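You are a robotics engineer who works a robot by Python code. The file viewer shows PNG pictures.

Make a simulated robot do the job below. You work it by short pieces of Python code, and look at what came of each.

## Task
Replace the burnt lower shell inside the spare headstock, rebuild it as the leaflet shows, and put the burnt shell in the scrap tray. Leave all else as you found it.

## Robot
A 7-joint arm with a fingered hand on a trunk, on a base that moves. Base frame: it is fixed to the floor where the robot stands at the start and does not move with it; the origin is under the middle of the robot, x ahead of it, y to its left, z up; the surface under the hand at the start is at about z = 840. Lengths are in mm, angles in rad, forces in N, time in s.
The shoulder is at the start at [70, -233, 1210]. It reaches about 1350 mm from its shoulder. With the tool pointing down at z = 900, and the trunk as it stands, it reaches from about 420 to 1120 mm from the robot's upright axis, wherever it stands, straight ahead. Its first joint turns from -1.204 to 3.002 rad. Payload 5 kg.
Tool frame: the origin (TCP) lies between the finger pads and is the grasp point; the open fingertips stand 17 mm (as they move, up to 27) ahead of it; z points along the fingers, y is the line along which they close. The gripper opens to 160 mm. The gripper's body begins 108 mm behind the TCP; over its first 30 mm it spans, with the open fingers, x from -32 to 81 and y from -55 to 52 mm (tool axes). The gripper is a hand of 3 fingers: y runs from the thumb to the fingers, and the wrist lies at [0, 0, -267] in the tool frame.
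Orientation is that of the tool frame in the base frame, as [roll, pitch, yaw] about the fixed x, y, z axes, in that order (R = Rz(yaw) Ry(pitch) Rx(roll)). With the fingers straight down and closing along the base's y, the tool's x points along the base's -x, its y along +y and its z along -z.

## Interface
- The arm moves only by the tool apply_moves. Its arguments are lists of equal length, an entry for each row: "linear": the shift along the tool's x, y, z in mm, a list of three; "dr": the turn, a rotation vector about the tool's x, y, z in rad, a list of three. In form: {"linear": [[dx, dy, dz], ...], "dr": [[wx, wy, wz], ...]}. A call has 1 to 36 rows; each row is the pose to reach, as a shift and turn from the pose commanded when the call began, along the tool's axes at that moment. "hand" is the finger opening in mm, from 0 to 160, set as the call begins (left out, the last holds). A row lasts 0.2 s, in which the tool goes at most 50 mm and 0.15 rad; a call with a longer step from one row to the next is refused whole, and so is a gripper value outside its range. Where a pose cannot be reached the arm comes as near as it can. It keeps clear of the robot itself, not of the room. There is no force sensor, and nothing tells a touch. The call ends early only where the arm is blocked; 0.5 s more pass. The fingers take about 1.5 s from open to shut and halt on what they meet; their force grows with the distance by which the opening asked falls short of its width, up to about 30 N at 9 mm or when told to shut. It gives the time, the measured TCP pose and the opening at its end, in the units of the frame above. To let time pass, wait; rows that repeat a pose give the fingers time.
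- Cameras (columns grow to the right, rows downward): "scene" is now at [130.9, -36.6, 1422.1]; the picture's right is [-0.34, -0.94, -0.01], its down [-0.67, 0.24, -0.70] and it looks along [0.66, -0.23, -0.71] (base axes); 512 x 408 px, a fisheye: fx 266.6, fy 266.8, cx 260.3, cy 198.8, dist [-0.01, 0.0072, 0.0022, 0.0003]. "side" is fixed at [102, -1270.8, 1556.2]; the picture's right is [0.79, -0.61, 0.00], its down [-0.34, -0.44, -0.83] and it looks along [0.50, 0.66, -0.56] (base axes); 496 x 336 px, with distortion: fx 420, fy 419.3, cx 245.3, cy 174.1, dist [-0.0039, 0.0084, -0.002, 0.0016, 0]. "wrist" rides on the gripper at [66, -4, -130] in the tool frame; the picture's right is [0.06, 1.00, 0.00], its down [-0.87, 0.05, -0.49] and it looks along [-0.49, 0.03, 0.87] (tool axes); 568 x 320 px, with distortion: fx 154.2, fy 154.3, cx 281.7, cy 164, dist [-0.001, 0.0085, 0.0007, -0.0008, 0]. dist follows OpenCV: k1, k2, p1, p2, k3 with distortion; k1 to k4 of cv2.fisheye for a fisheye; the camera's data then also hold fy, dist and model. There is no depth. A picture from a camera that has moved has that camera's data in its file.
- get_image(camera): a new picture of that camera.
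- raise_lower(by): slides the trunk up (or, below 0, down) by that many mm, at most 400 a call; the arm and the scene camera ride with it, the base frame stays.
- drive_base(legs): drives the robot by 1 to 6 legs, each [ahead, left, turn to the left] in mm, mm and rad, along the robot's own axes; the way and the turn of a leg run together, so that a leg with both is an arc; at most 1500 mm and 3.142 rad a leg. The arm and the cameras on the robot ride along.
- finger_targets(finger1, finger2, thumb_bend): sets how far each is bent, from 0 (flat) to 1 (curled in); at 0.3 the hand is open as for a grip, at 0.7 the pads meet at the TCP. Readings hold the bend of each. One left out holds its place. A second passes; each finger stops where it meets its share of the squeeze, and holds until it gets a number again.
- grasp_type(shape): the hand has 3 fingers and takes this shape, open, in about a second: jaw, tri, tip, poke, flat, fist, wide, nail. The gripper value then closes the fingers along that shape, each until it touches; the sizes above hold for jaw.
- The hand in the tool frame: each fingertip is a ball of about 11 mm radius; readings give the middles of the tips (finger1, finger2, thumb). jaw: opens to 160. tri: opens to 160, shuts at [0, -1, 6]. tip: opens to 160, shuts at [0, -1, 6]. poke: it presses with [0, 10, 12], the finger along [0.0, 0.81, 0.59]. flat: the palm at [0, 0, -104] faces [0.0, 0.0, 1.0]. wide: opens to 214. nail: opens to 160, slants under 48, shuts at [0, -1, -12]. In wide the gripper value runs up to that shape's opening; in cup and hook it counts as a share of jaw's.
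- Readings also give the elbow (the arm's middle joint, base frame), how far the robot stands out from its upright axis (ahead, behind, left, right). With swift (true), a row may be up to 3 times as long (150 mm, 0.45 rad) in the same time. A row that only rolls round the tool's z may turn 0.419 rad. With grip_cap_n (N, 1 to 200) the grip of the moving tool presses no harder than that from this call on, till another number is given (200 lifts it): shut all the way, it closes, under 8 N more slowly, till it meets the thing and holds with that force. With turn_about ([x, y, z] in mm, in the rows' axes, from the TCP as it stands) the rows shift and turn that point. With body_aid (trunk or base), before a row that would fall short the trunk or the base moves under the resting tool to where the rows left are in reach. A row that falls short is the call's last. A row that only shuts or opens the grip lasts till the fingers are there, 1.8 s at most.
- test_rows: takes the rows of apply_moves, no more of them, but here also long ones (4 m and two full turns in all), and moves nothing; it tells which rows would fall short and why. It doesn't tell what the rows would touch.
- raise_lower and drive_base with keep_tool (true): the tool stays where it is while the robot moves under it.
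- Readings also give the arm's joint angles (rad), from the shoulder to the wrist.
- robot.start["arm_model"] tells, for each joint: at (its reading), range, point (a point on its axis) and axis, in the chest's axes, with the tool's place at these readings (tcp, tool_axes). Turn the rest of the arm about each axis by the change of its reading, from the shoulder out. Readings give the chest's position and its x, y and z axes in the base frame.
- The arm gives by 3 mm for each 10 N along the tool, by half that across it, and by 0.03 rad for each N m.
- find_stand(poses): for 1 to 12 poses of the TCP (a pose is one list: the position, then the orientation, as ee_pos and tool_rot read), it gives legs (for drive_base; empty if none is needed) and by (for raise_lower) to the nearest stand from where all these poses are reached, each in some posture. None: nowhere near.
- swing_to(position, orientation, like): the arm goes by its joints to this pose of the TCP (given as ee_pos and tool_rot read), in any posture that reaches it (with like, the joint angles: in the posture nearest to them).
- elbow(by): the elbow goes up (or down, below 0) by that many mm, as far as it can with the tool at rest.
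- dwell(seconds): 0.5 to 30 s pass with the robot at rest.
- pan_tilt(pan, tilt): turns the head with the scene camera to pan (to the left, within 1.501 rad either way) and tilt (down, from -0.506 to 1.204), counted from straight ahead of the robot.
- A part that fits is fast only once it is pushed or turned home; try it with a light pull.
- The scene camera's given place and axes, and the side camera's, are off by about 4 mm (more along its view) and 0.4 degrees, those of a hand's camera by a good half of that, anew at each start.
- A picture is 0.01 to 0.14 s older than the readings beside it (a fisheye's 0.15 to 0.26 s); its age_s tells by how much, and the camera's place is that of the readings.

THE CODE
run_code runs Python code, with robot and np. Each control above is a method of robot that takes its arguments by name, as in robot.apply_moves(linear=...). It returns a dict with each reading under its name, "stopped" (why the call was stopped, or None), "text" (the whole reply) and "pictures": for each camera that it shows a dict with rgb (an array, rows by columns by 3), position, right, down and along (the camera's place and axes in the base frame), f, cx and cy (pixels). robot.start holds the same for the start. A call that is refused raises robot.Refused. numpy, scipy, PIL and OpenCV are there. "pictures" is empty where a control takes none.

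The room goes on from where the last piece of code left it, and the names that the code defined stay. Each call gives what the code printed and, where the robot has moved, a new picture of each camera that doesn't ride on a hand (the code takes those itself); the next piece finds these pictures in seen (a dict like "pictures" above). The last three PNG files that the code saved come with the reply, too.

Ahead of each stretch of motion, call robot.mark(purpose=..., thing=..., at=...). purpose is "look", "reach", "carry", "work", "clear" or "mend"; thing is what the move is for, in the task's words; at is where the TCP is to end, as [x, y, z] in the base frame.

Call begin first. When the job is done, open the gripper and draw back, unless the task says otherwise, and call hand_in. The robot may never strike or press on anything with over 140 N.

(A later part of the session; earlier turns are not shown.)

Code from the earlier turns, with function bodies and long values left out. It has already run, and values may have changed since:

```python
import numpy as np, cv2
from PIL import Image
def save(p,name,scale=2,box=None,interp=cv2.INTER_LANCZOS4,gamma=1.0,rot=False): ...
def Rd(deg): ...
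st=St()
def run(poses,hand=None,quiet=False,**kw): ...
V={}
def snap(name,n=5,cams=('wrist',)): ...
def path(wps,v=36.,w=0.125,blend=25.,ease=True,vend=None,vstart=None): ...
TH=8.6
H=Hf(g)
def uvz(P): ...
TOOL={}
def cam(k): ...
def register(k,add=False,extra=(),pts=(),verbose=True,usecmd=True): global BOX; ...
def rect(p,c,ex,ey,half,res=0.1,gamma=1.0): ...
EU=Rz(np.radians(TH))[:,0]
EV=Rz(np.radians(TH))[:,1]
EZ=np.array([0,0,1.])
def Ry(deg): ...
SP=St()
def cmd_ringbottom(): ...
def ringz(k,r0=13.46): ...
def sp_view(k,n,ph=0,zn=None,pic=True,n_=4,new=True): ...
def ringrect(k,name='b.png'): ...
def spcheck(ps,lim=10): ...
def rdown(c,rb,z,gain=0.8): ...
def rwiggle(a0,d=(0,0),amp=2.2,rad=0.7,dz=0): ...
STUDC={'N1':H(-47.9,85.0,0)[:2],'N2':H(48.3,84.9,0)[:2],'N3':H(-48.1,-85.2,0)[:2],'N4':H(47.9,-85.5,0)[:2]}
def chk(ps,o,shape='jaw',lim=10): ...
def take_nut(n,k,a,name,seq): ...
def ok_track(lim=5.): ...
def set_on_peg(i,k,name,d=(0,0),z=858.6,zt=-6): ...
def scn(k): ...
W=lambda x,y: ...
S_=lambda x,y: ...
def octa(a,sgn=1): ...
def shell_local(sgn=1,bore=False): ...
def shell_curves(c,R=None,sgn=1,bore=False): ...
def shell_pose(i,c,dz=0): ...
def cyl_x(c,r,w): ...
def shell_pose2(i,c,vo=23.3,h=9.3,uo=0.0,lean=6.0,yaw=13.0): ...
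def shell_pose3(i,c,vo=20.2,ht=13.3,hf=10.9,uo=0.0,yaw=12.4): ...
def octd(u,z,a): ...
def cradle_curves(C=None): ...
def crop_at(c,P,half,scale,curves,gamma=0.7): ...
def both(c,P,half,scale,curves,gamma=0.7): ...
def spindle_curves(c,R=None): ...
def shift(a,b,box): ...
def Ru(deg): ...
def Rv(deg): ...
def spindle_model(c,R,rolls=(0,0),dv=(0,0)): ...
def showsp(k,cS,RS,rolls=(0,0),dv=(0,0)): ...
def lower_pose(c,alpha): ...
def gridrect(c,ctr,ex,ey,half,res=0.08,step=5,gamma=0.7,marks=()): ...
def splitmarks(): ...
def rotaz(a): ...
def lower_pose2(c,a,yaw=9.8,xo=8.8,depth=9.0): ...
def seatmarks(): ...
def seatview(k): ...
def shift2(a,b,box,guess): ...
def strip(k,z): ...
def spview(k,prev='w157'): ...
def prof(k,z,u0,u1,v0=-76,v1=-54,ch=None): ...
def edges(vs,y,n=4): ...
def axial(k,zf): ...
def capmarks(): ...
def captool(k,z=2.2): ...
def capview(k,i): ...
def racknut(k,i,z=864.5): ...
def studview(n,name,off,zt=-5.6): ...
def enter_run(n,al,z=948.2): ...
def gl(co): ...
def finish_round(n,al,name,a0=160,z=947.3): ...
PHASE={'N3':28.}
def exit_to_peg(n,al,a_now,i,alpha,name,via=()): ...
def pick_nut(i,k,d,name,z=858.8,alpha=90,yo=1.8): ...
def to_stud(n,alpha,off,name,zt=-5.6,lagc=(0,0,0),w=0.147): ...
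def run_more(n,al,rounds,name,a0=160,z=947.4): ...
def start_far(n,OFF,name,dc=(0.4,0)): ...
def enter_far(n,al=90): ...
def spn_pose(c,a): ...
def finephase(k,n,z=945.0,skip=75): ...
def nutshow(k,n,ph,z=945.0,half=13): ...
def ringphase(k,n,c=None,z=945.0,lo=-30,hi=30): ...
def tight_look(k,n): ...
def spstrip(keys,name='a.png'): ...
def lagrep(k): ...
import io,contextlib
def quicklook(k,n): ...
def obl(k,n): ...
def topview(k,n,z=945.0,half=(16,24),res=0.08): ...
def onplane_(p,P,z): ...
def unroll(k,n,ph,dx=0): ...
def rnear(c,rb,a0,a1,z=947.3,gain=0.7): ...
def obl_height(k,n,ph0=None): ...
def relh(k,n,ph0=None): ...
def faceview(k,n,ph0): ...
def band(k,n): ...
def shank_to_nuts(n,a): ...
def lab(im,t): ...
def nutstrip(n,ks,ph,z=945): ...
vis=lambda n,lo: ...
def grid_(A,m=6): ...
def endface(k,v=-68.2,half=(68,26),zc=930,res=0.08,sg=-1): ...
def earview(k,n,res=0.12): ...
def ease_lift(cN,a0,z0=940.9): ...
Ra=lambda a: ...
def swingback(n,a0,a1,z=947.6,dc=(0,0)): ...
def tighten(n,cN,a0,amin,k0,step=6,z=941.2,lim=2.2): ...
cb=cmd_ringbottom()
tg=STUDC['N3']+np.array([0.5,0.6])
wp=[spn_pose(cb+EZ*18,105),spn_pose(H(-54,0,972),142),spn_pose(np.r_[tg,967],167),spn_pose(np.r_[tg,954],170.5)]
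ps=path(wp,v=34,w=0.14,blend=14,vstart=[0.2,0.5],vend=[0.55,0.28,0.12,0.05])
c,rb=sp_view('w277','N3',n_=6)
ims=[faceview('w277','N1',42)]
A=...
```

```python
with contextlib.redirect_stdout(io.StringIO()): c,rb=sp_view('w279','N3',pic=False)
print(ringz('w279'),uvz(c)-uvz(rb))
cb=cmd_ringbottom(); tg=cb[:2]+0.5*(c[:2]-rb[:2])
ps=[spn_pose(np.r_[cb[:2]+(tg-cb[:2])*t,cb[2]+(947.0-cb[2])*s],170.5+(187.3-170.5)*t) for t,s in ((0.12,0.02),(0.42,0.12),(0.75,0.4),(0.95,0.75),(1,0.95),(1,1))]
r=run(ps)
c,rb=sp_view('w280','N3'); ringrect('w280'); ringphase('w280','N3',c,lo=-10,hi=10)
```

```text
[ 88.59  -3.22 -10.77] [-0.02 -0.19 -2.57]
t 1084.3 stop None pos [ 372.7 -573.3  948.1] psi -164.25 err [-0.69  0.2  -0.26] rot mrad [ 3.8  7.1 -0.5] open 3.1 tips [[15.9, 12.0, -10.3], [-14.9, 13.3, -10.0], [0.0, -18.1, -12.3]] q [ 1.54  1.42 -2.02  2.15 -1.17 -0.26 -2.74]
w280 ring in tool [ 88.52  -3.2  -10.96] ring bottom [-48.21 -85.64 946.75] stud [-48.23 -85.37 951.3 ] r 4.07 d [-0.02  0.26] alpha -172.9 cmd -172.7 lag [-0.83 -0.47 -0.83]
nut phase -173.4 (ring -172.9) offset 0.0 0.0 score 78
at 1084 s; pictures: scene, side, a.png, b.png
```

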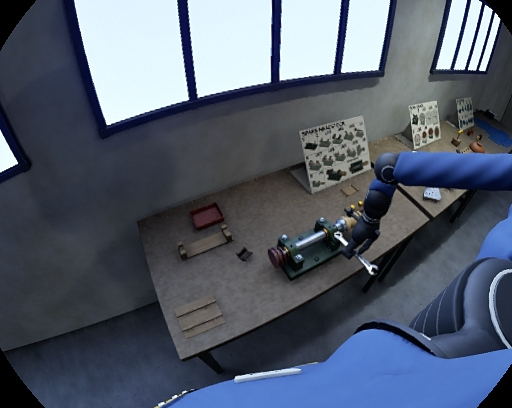

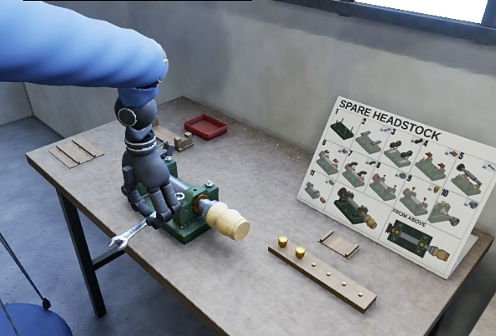

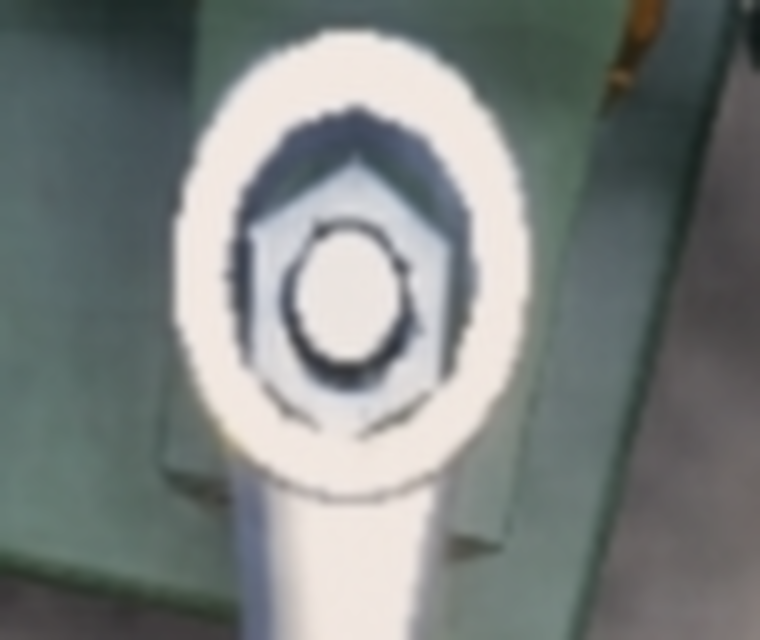

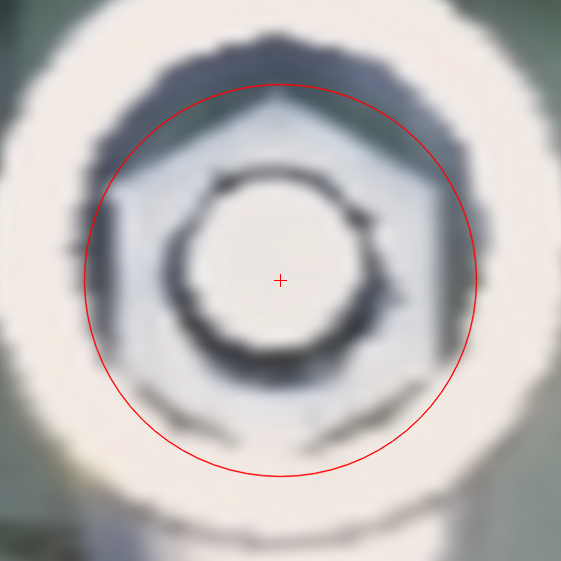

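```python
robot.mark(purpose="work",thing="tighten the nut with the spanner",at=list(map(float,spn_pose(np.r_[STUDC['N3'],941],106)[0])))
r=rdown(c,rb,941.3,gain=0.6)
c,rb=sp_view('w281','N3'); ringrect('w281'); print(uvz(cmd_ringbottom()))
```

```text
t 1085.5 stop None pos [ 372.2 -573.1  942.5] psi -164.24 err [-1.15  0.25 -0.41] rot mrad [ 3.8 -0.2 -0.4] open 3.1 tips [[15.0, 13.0, -10.7], [-14.9, 13.3, -10.0], [0.0, -18.1, -12.3]] q [ 1.53  1.42 -2.02  2.14 -1.16 -0.26 -2.75]
w281 ring in tool [ 88.32  -3.34 -13.31] ring bottom [-48.53 -85.28 944.14] stud [-48.34 -85.34 951.3 ] r 4.06 d [ 0.2  -0.06] alpha -172.8 cmd -172.7 lag [-1.19 -0.58 -0.64]
[-47.54 -84.62 941.55]
at 1087 s; pictures: scene, side, a.png, b.png
```

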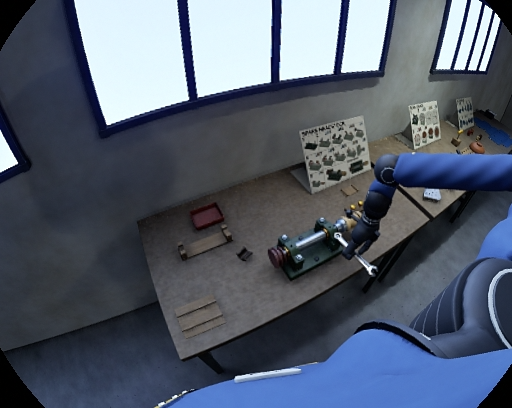

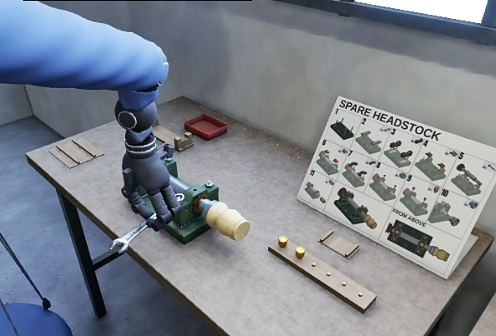

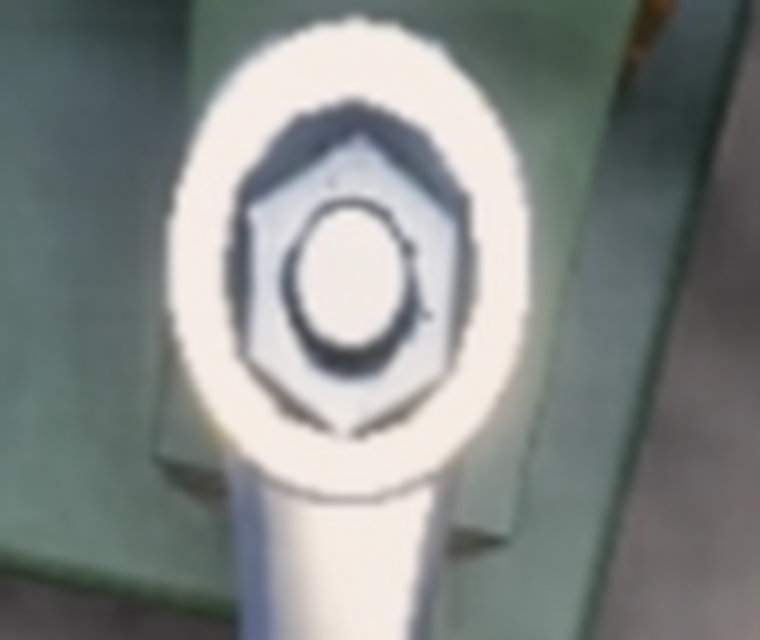

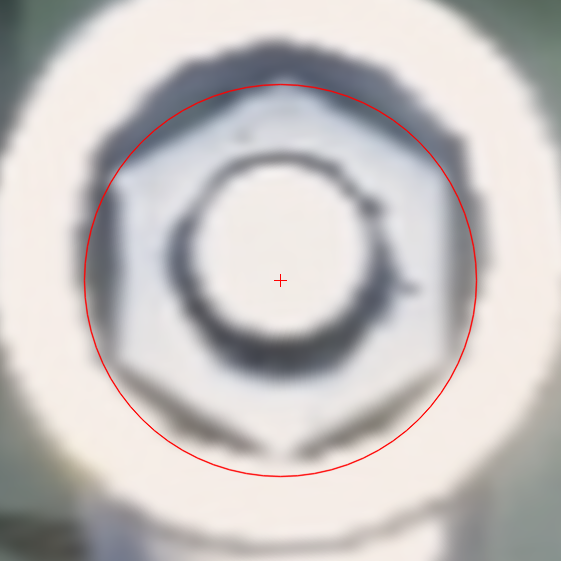

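```python
r=rwiggle(185.3,amp=1.3,rad=0.4)
c,rb=sp_view('w282','N3'); ringrect('w282'); spstrip(['w280','w281','w282'])
```

```text
t 1092.3 stop None pos [ 372.3 -570.7  942.8] psi -166.02 err [-0.15 -0.31 -0.11] rot mrad [-0.   1.8  3.5] open 2.9 tips [[15.0, 13.0, -10.7], [-14.9, 13.3, -10.0], [0.0, -18.1, -12.3]] q [ 1.52  1.41 -2.01  2.15 -1.16 -0.27 -2.7 ]
w282 ring in tool [ 88.4   -3.26 -12.4 ] ring bottom [-48.44 -85.11 943.34] stud [-48.18 -85.5  951.3 ] r 4.06 d [ 0.26 -0.39] alpha -174.6 cmd -174.7 lag [-1.03 -0.58 -0.43]
at 1094 s; pictures: scene, side, b.png, a.png
```

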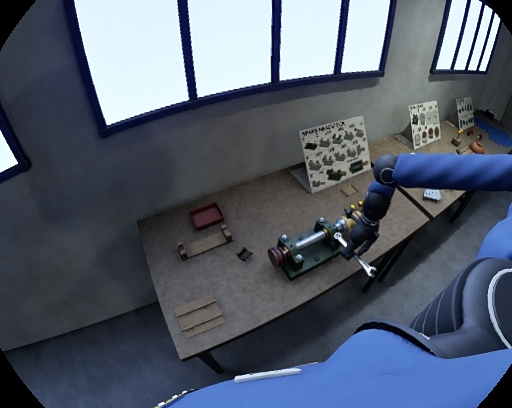

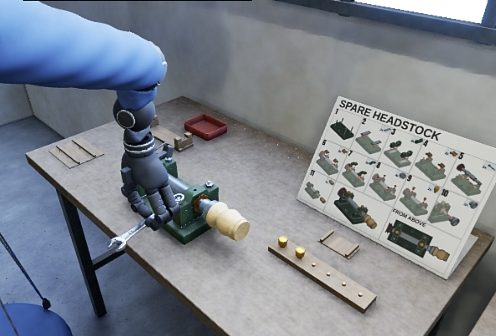

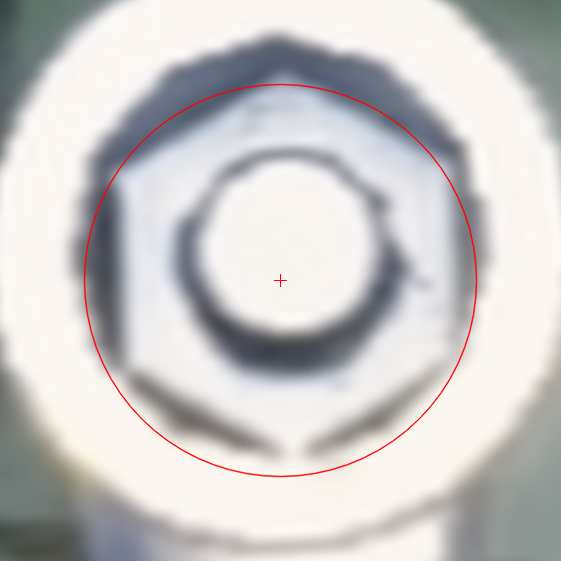

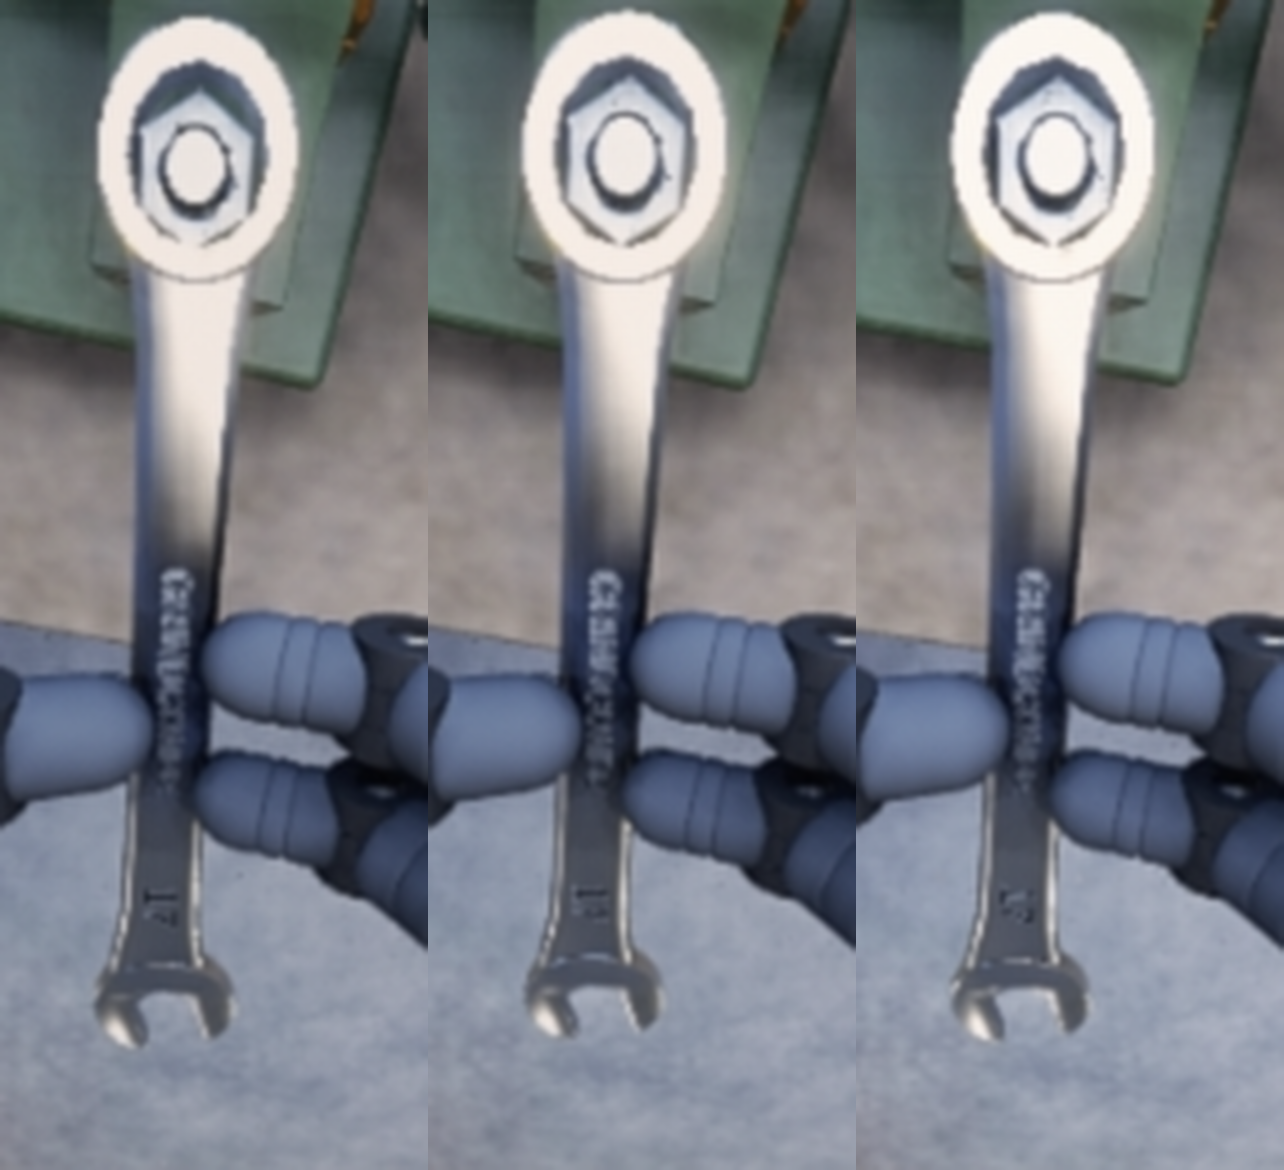

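```python
SP.top=np.array([88.4,-3.4,-11.9]); SP.R=Ry(1.5)
cN=STUDC['N3']+np.array([0.4,0.35])
a=tighten('N3',cN,185.3,176,'w283',step=8,z=941.0,lim=2.6)
```

```text
w283_0 cmd -182.7 nut -178.5 d 4.2 lag [-0.8  0.6 -0.1] meas [-0.1  0.4 -1.5] [ 3.  0. -1.] ring [ 88.4  -3.5 -12.4] rbz 941.7 open 2.9
at 1100 s; pictures: scene, side, a.png, b.png
```

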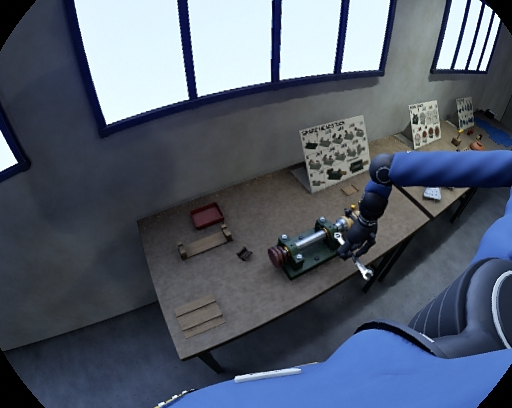

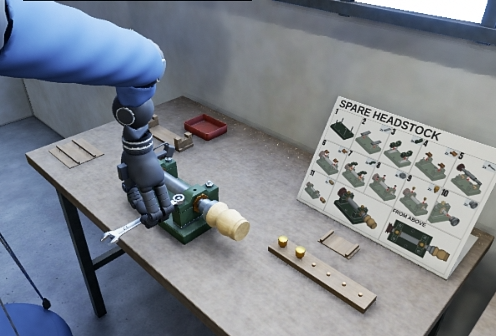

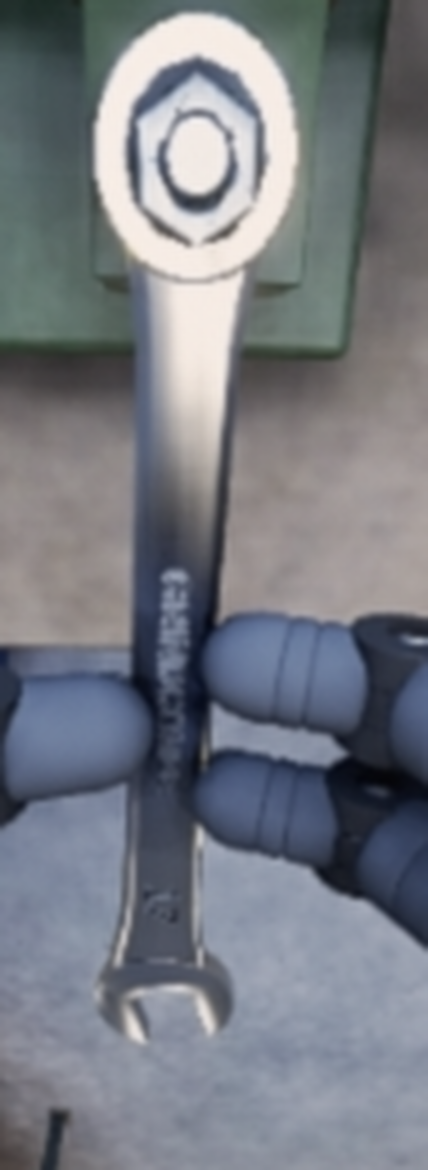

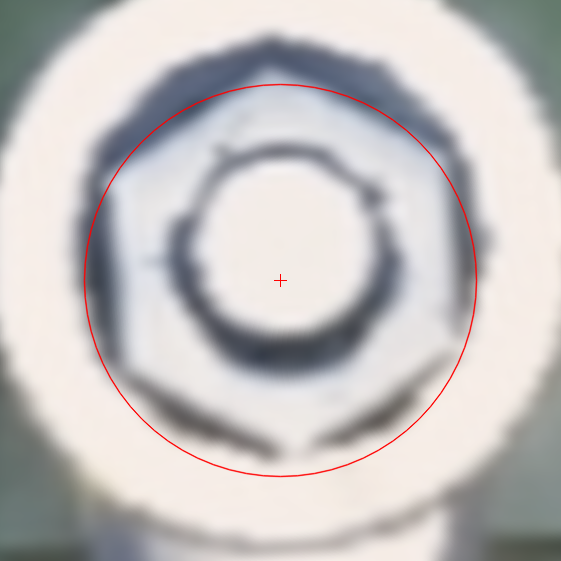

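```python
a=tighten('N3',cN,177.3,105,'w284',step=17.8,z=941.0,lim=2.6)
```

```text
w284_0 cmd 159.5 nut 161.6 d 2.1 lag [-0.7  0.3  0.6] meas [ 0.  -0.2  1.9] [ 2.  2. -1.] ring [ 88.4  -3.4 -12.7] rbz 941.4 open 3.3
w284_1 cmd 141.7 nut 143.7 d 2.0 lag [-0.5  0.3 -0.2] meas [-0.4 -0.5 -0.4] [-1.  0. -0.] ring [ 88.4  -3.7 -12.5] rbz 941.9 open 3.3
w284_2 cmd 123.9 nut 127.6 d 3.7 lag [-0.4  1.3  0.1] meas [-0.   0.8 -0.2] [ 3. -2.  1.] ring [ 88.4  -4.  -12.7] rbz 941.6 open 3.3
w284_3 cmd 106.1 nut 108.1 d 2.0 lag [-0.1  1.  -0.1] meas [-0.5 -1.1 -0.3] [ 2. -2.  2.] ring [ 88.4  -3.9 -12.2] rbz 941.3 open 2.4
at 1127 s; pictures: scene, side, a.png, b.png
```

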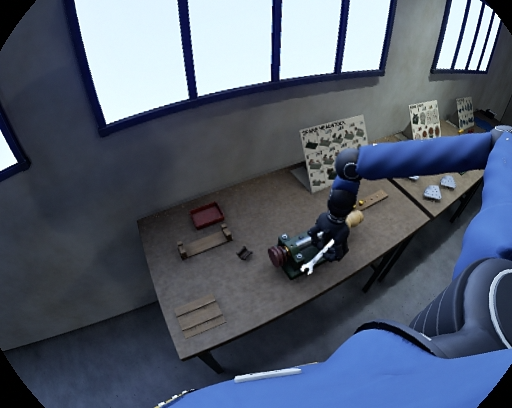

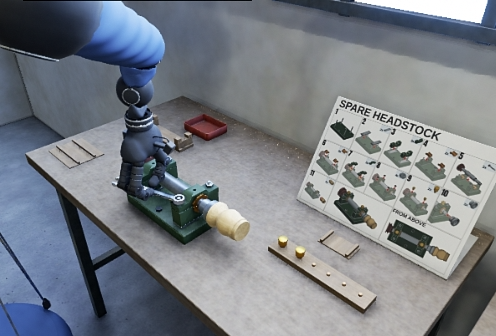

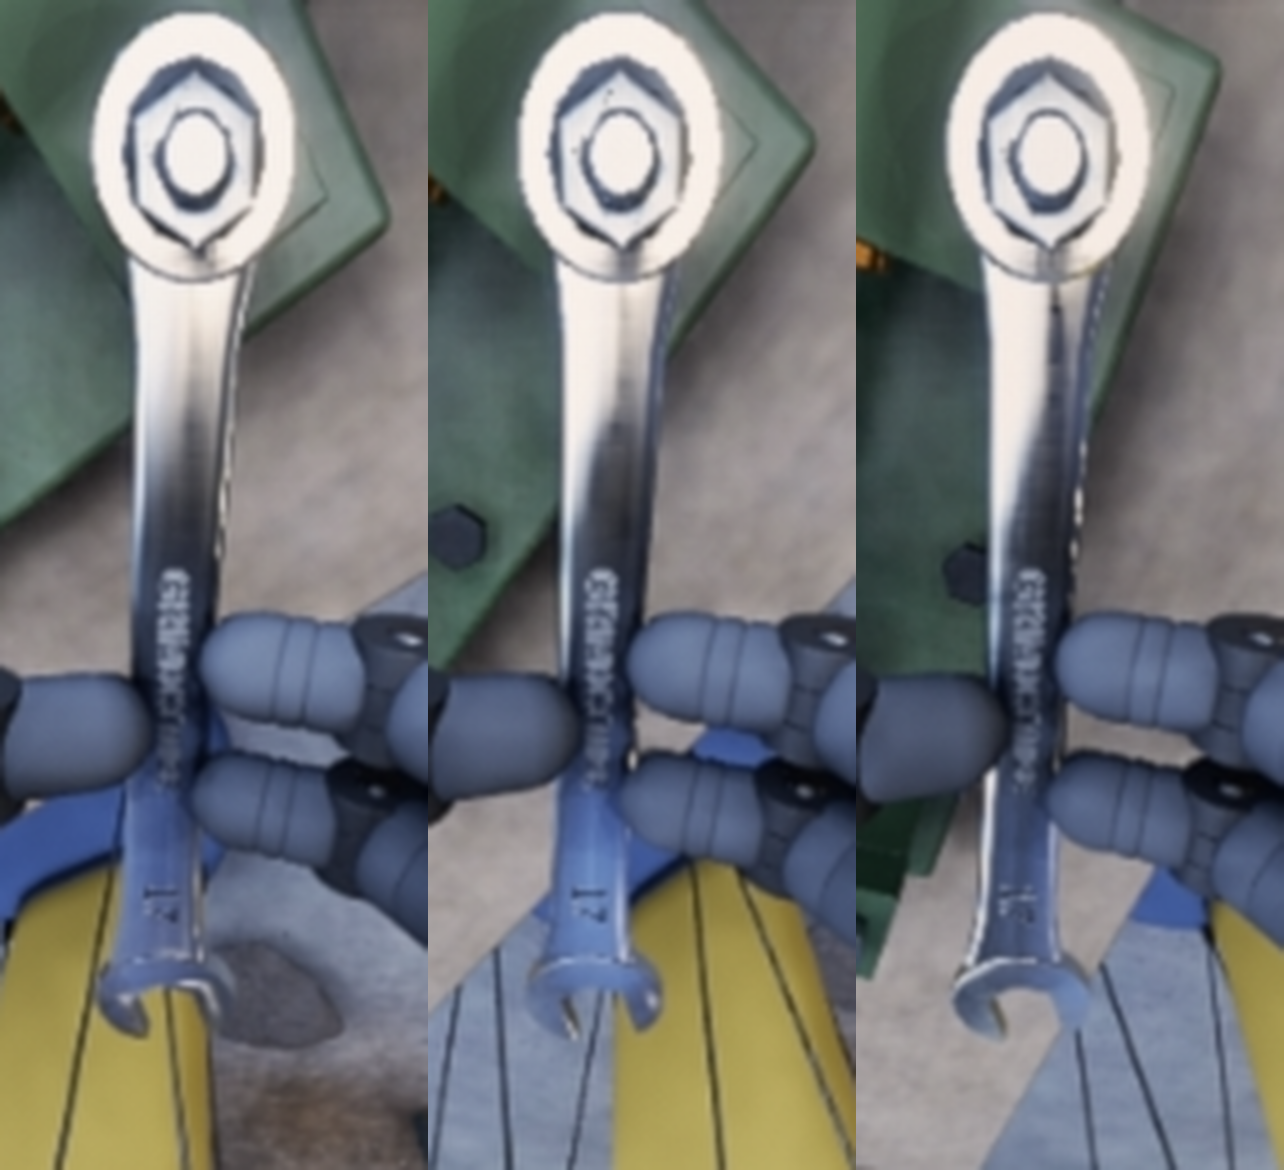

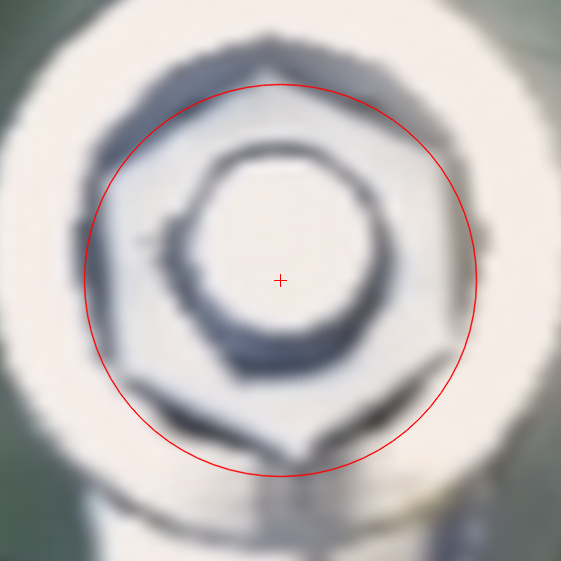

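```python
robot.mark(purpose="clear",thing="spanner off the nut",at=list(map(float,st.p+EZ*8)))
r=ease_lift(cN,106.1,z0=941.0)
c,rb=sp_view('w285','N3'); ph=ringphase('w285','N3',c,lo=-8,hi=10); spstrip(['w280','w284_3','w285'])
```

```text
t 1128.7 stop None pos [ 413.3 -471.3  950. ] psi 117.72 err [ 0.36 -1.81 -0.42] rot mrad [ 4.1  0.4 -4.6] open 2.3 tips [[15.5, 11.8, -9.8], [-15.3, 12.2, -10.7], [0.7, -17.8, -10.7]] q [ 1.55  1.22 -2.02  2.18 -1.17 -0.24 -1.15]
w285 ring in tool [ 88.56  -4.09 -10.91] ring bottom [-47.89 -84.93 947.17] stud [-48.21 -85.03 951.3 ] r 4.05 d [-0.33 -0.09] alpha 109.3 cmd 109.5 lag [-0.64 -0.27 -0.66]
nut phase 109.8 (ring 109.3) offset 0.0 0.4 score 90
at 1129 s; pictures: scene, side, a.png
```

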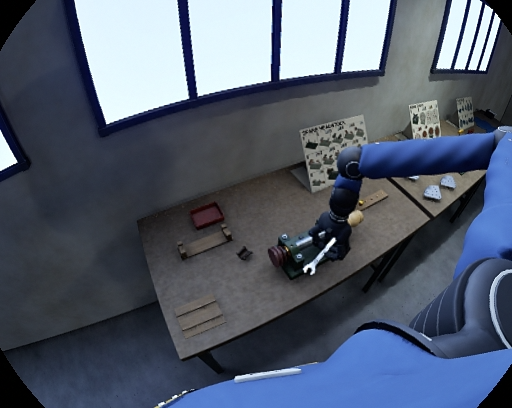

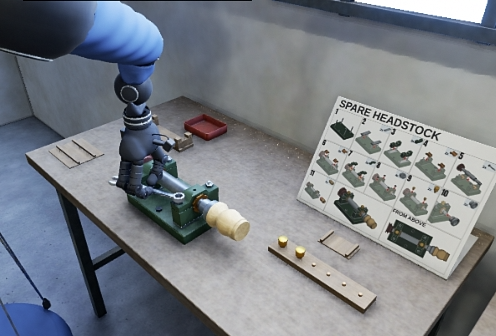

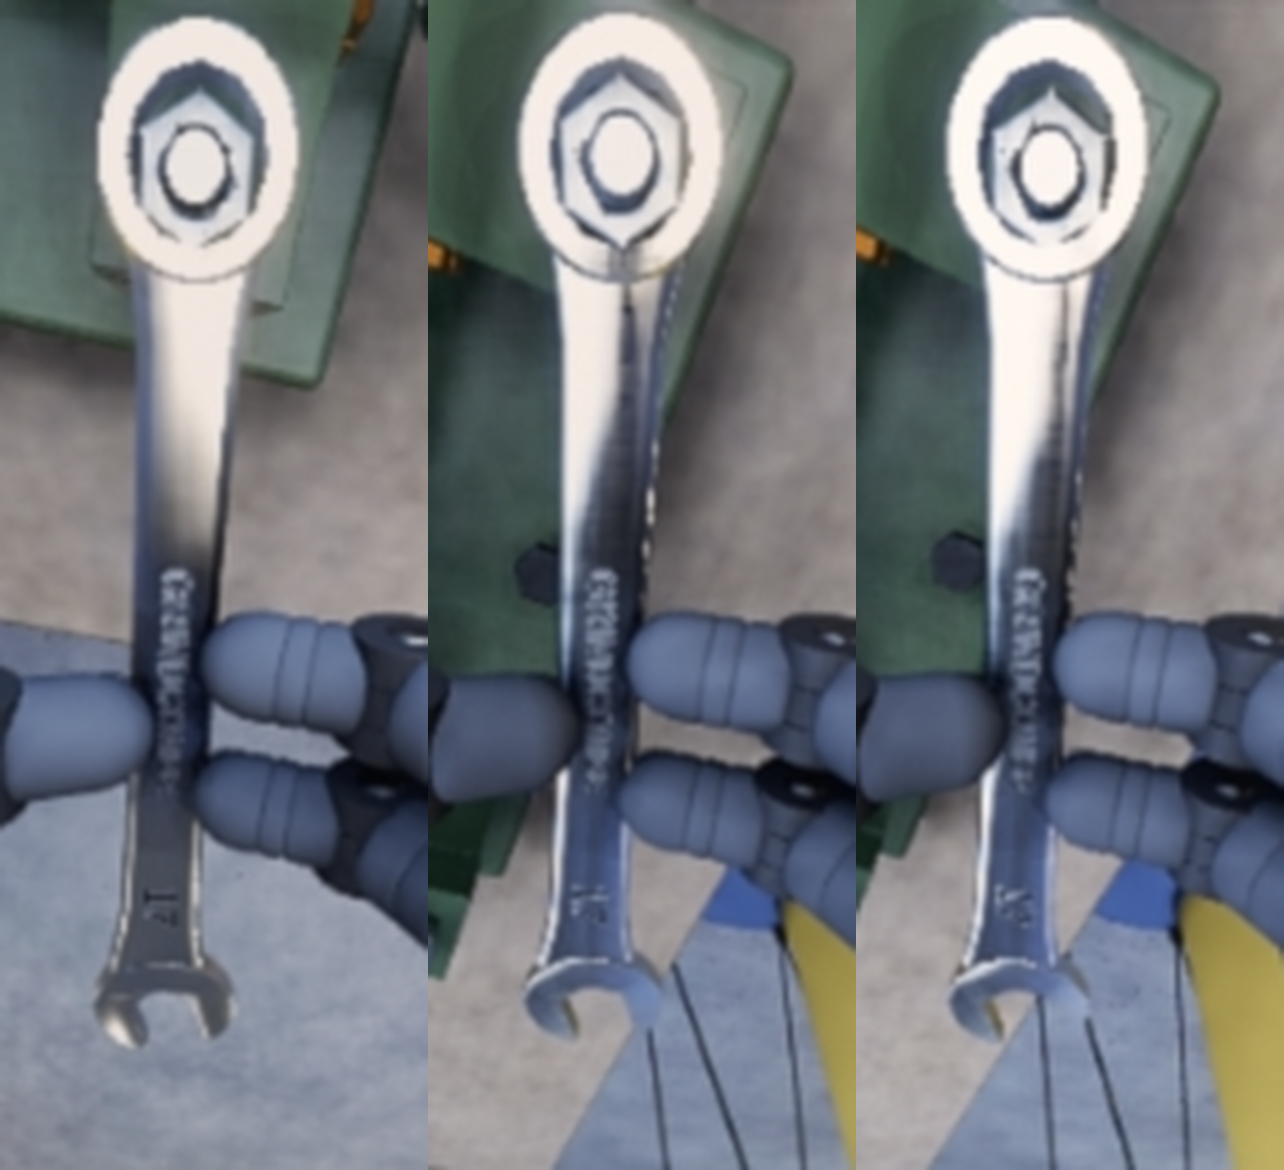

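```python
PHASE['N3']=110
SP.top=np.array([88.5,-3.9,-11.0]); SP.R=Ry(1.2)
Ra=lambda a:Rd(TH+a)@SP.R.T
pl=H(112,4,968); robot.mark(purpose="look",thing="front nuts",at=list(map(float,pl)))
p0=st.p.copy()
wp=[(p0+EZ*30,Ra(108)),(H(-10,0,992),Ra(55)),(H(70,4,988),Ra(-12)),(pl,Ra(-45))]
ps=path(wp,v=30,w=0.14,blend=18,vstart=[0.2,0.5],vend=[0.6,0.3,0.12]); spcheck(ps,7); print(len(ps))
r=run(ps,grip_cap_n=20)
snap('w286',8,cams=('wrist','side')); register('w286'); print(ringz('w286'),obl('w286','N3'),obl('w286','N4'))
save(V['w286'],'a.png',3)
Image.fromarray(np.hstack([nutshow('w286','N3',50,944.4),nutshow('w286','N4',58,944.2)])).save('b.png')
Image.fromarray(np.vstack([endface('w54'),endface('w286')])).save('c.png')
```

```text
24
t 1133.9 stop None pos [ 603.  -433.6  967.9] psi -36.41 err [ 0.66  1.12 -0.1 ] rot mrad [ 3.4 -1.4  1.9] open 4.0 tips [[14.6, 13.2, -9.8], [-15.0, 13.2, -11.2], [0.7, -18.7, -12.4]] q [ 1.5   0.97 -1.83  1.83 -1.27 -0.15  1.49]
w286 matches 137 corr [-0.12  0.27 -0.53 -0.31  0.71  0.15] res px 0.2 actual-cmd [ 0.56  0.83 -1.16] [3.2 0.6 0.8]
[ 88.45  -2.44 -11.81] (np.float64(48.72813740010439), np.float64(233.2735241486524), array([78.07, 80.68])) (np.float64(41.83734491204627), np.float64(206.53192247379644), array([182.22, 155.42]))
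at 1134 s; pictures: scene, side, a.png, b.png, c.png
```

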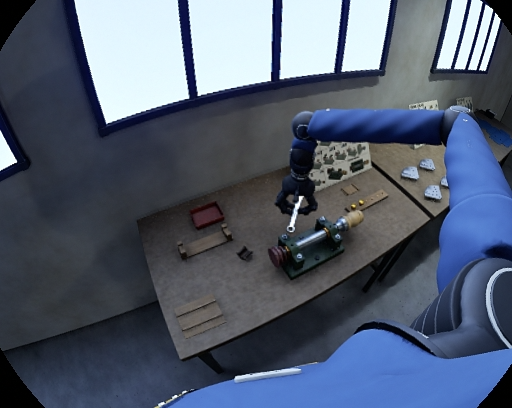

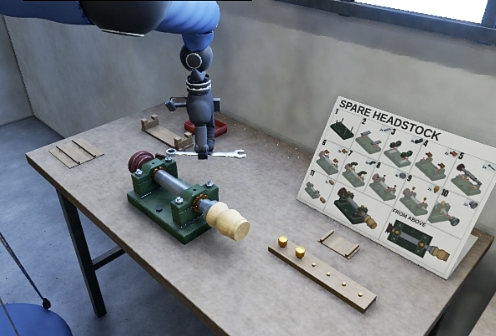

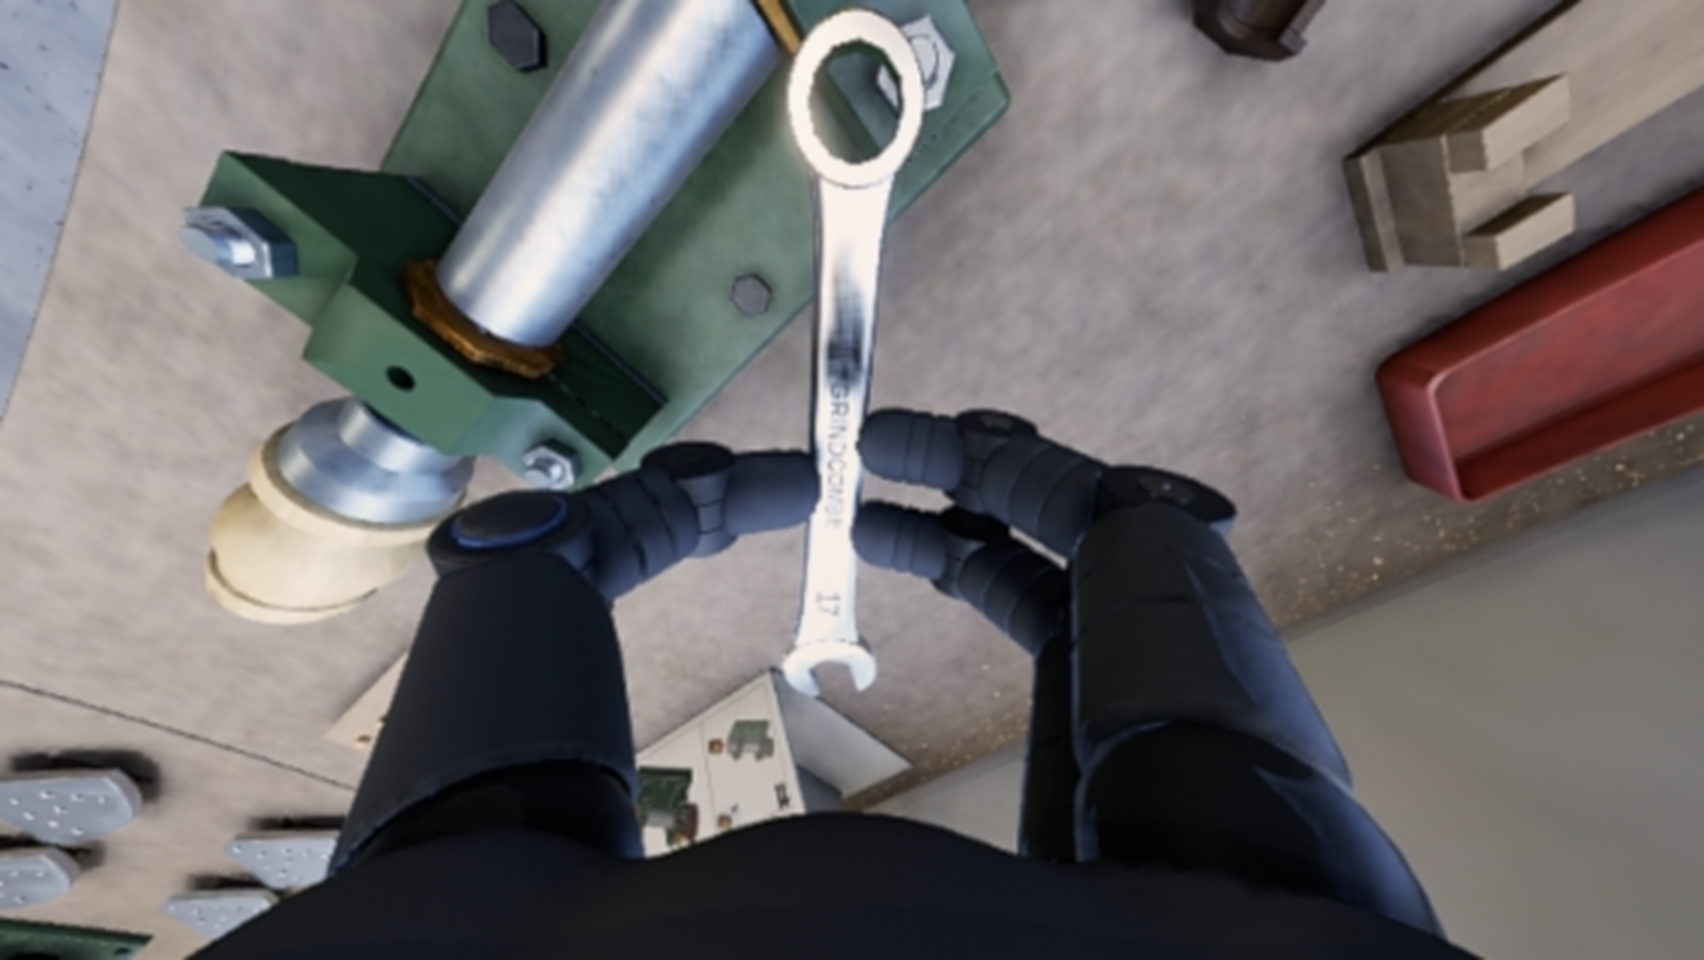

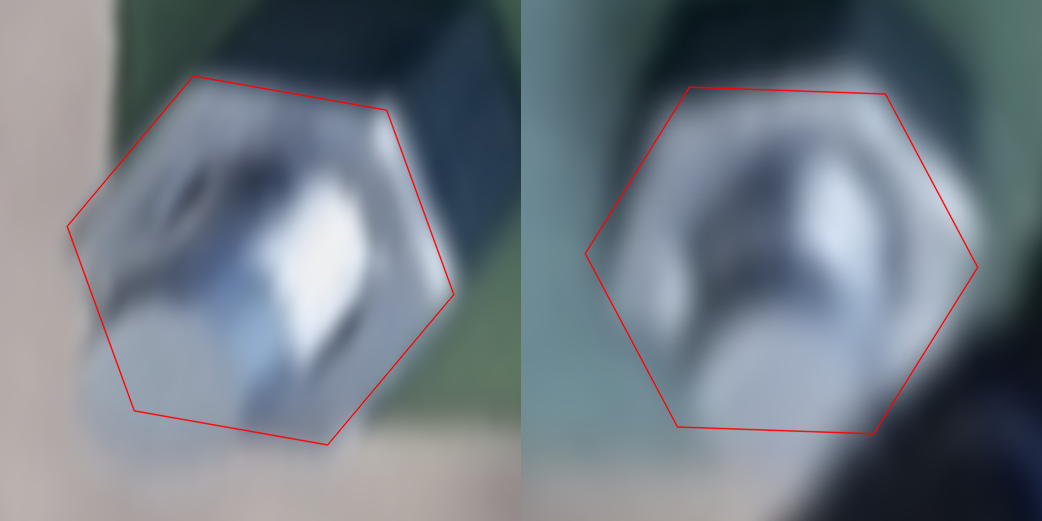

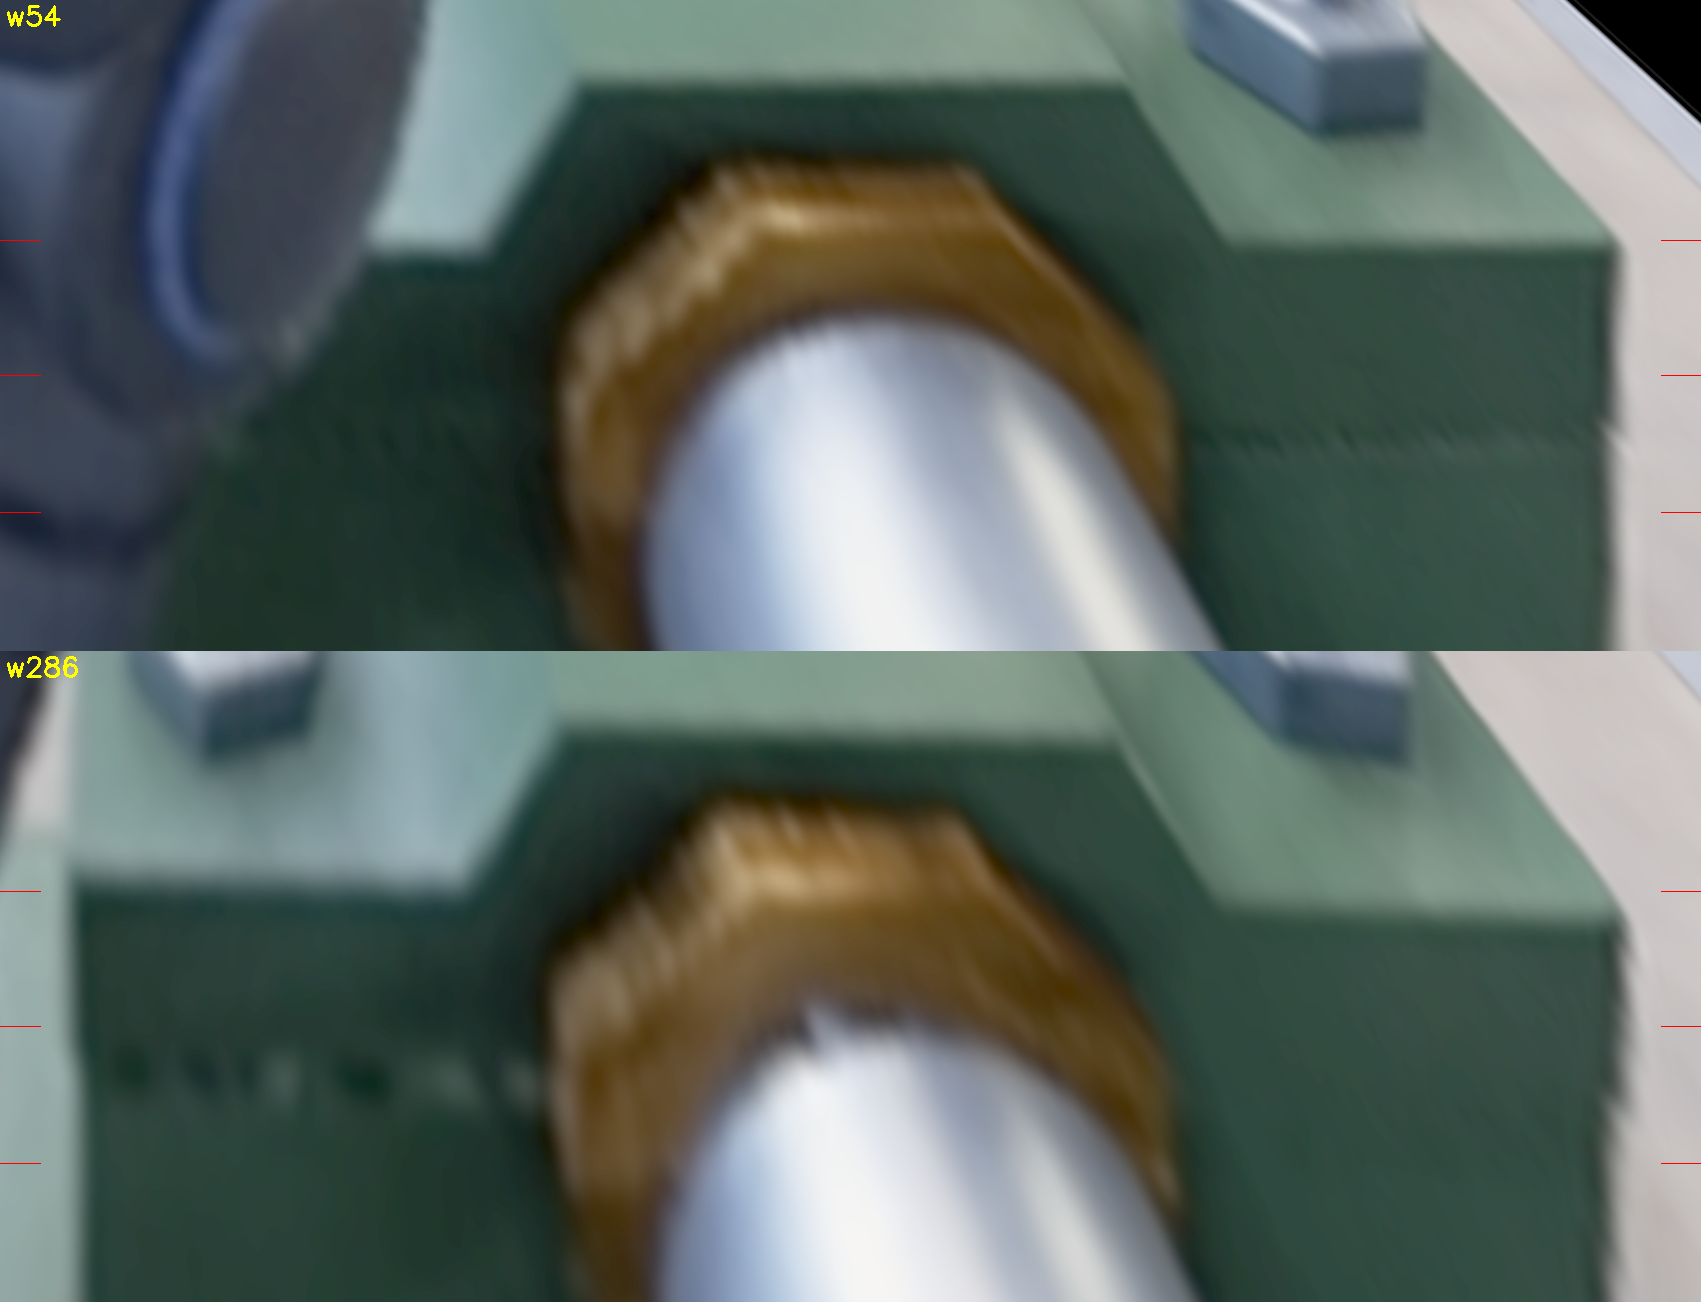

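```python
ims=[faceview('w286','N3',50),faceview('w286','N4',11),faceview('w54','N3',4),faceview('w54','N4',12)]; band('w286','N3'); band('w286','N4'); band('w258','N4'); band('w54','N4')
Image.fromarray(np.hstack(ims)).save('a.png')
def axview(k,v0,half=(30,16),z=934.5,res=0.08):
    im=np.ascontiguousarray(rect(cam(k),H(0,v0,z),EU,EV,half,res,gamma=0.7)); cv2.putText(im,k,(5,25),0,0.9,(255,255,0),2)
    for dv in range(-15,16,5): y=int((half[1]-dv)/res); cv2.line(im,(0,y),(30,y),(255,0,0),1); cv2.line(im,(im.shape[1]//2-6,y),(im.shape[1]//2+6,y),(255,0,0),1)
    return im
Image.fromarray(np.vstack([np.hstack([axview('w54',-62),axview('w258',-62)]),np.hstack([axview('w286',-62),axview('w260',-62)])])).save('b.png')
```

```text
w286 N3 top 944.08 bottom 936.72 face 7.36 | shoulder-top 4.88 shoulder-bottom 12.24
w286 N4 top 943.68 bottom 936.80 face 6.88 | shoulder-top 5.52 shoulder-bottom 12.40
w54 N3 top 944.12 bottom 936.68 face 7.44 | shoulder-top 4.88 shoulder-bottom 12.32
w54 N4 top 946.48 bottom 938.48 face 8.00 | shoulder-top 0.32 shoulder-bottom 8.32
w286 N3 band 5.12
w286 N4 band 5.20
w258 N4 band 5.32
w54 N4 band 5.12
at 1134 s; pictures: a.png, b.png
```

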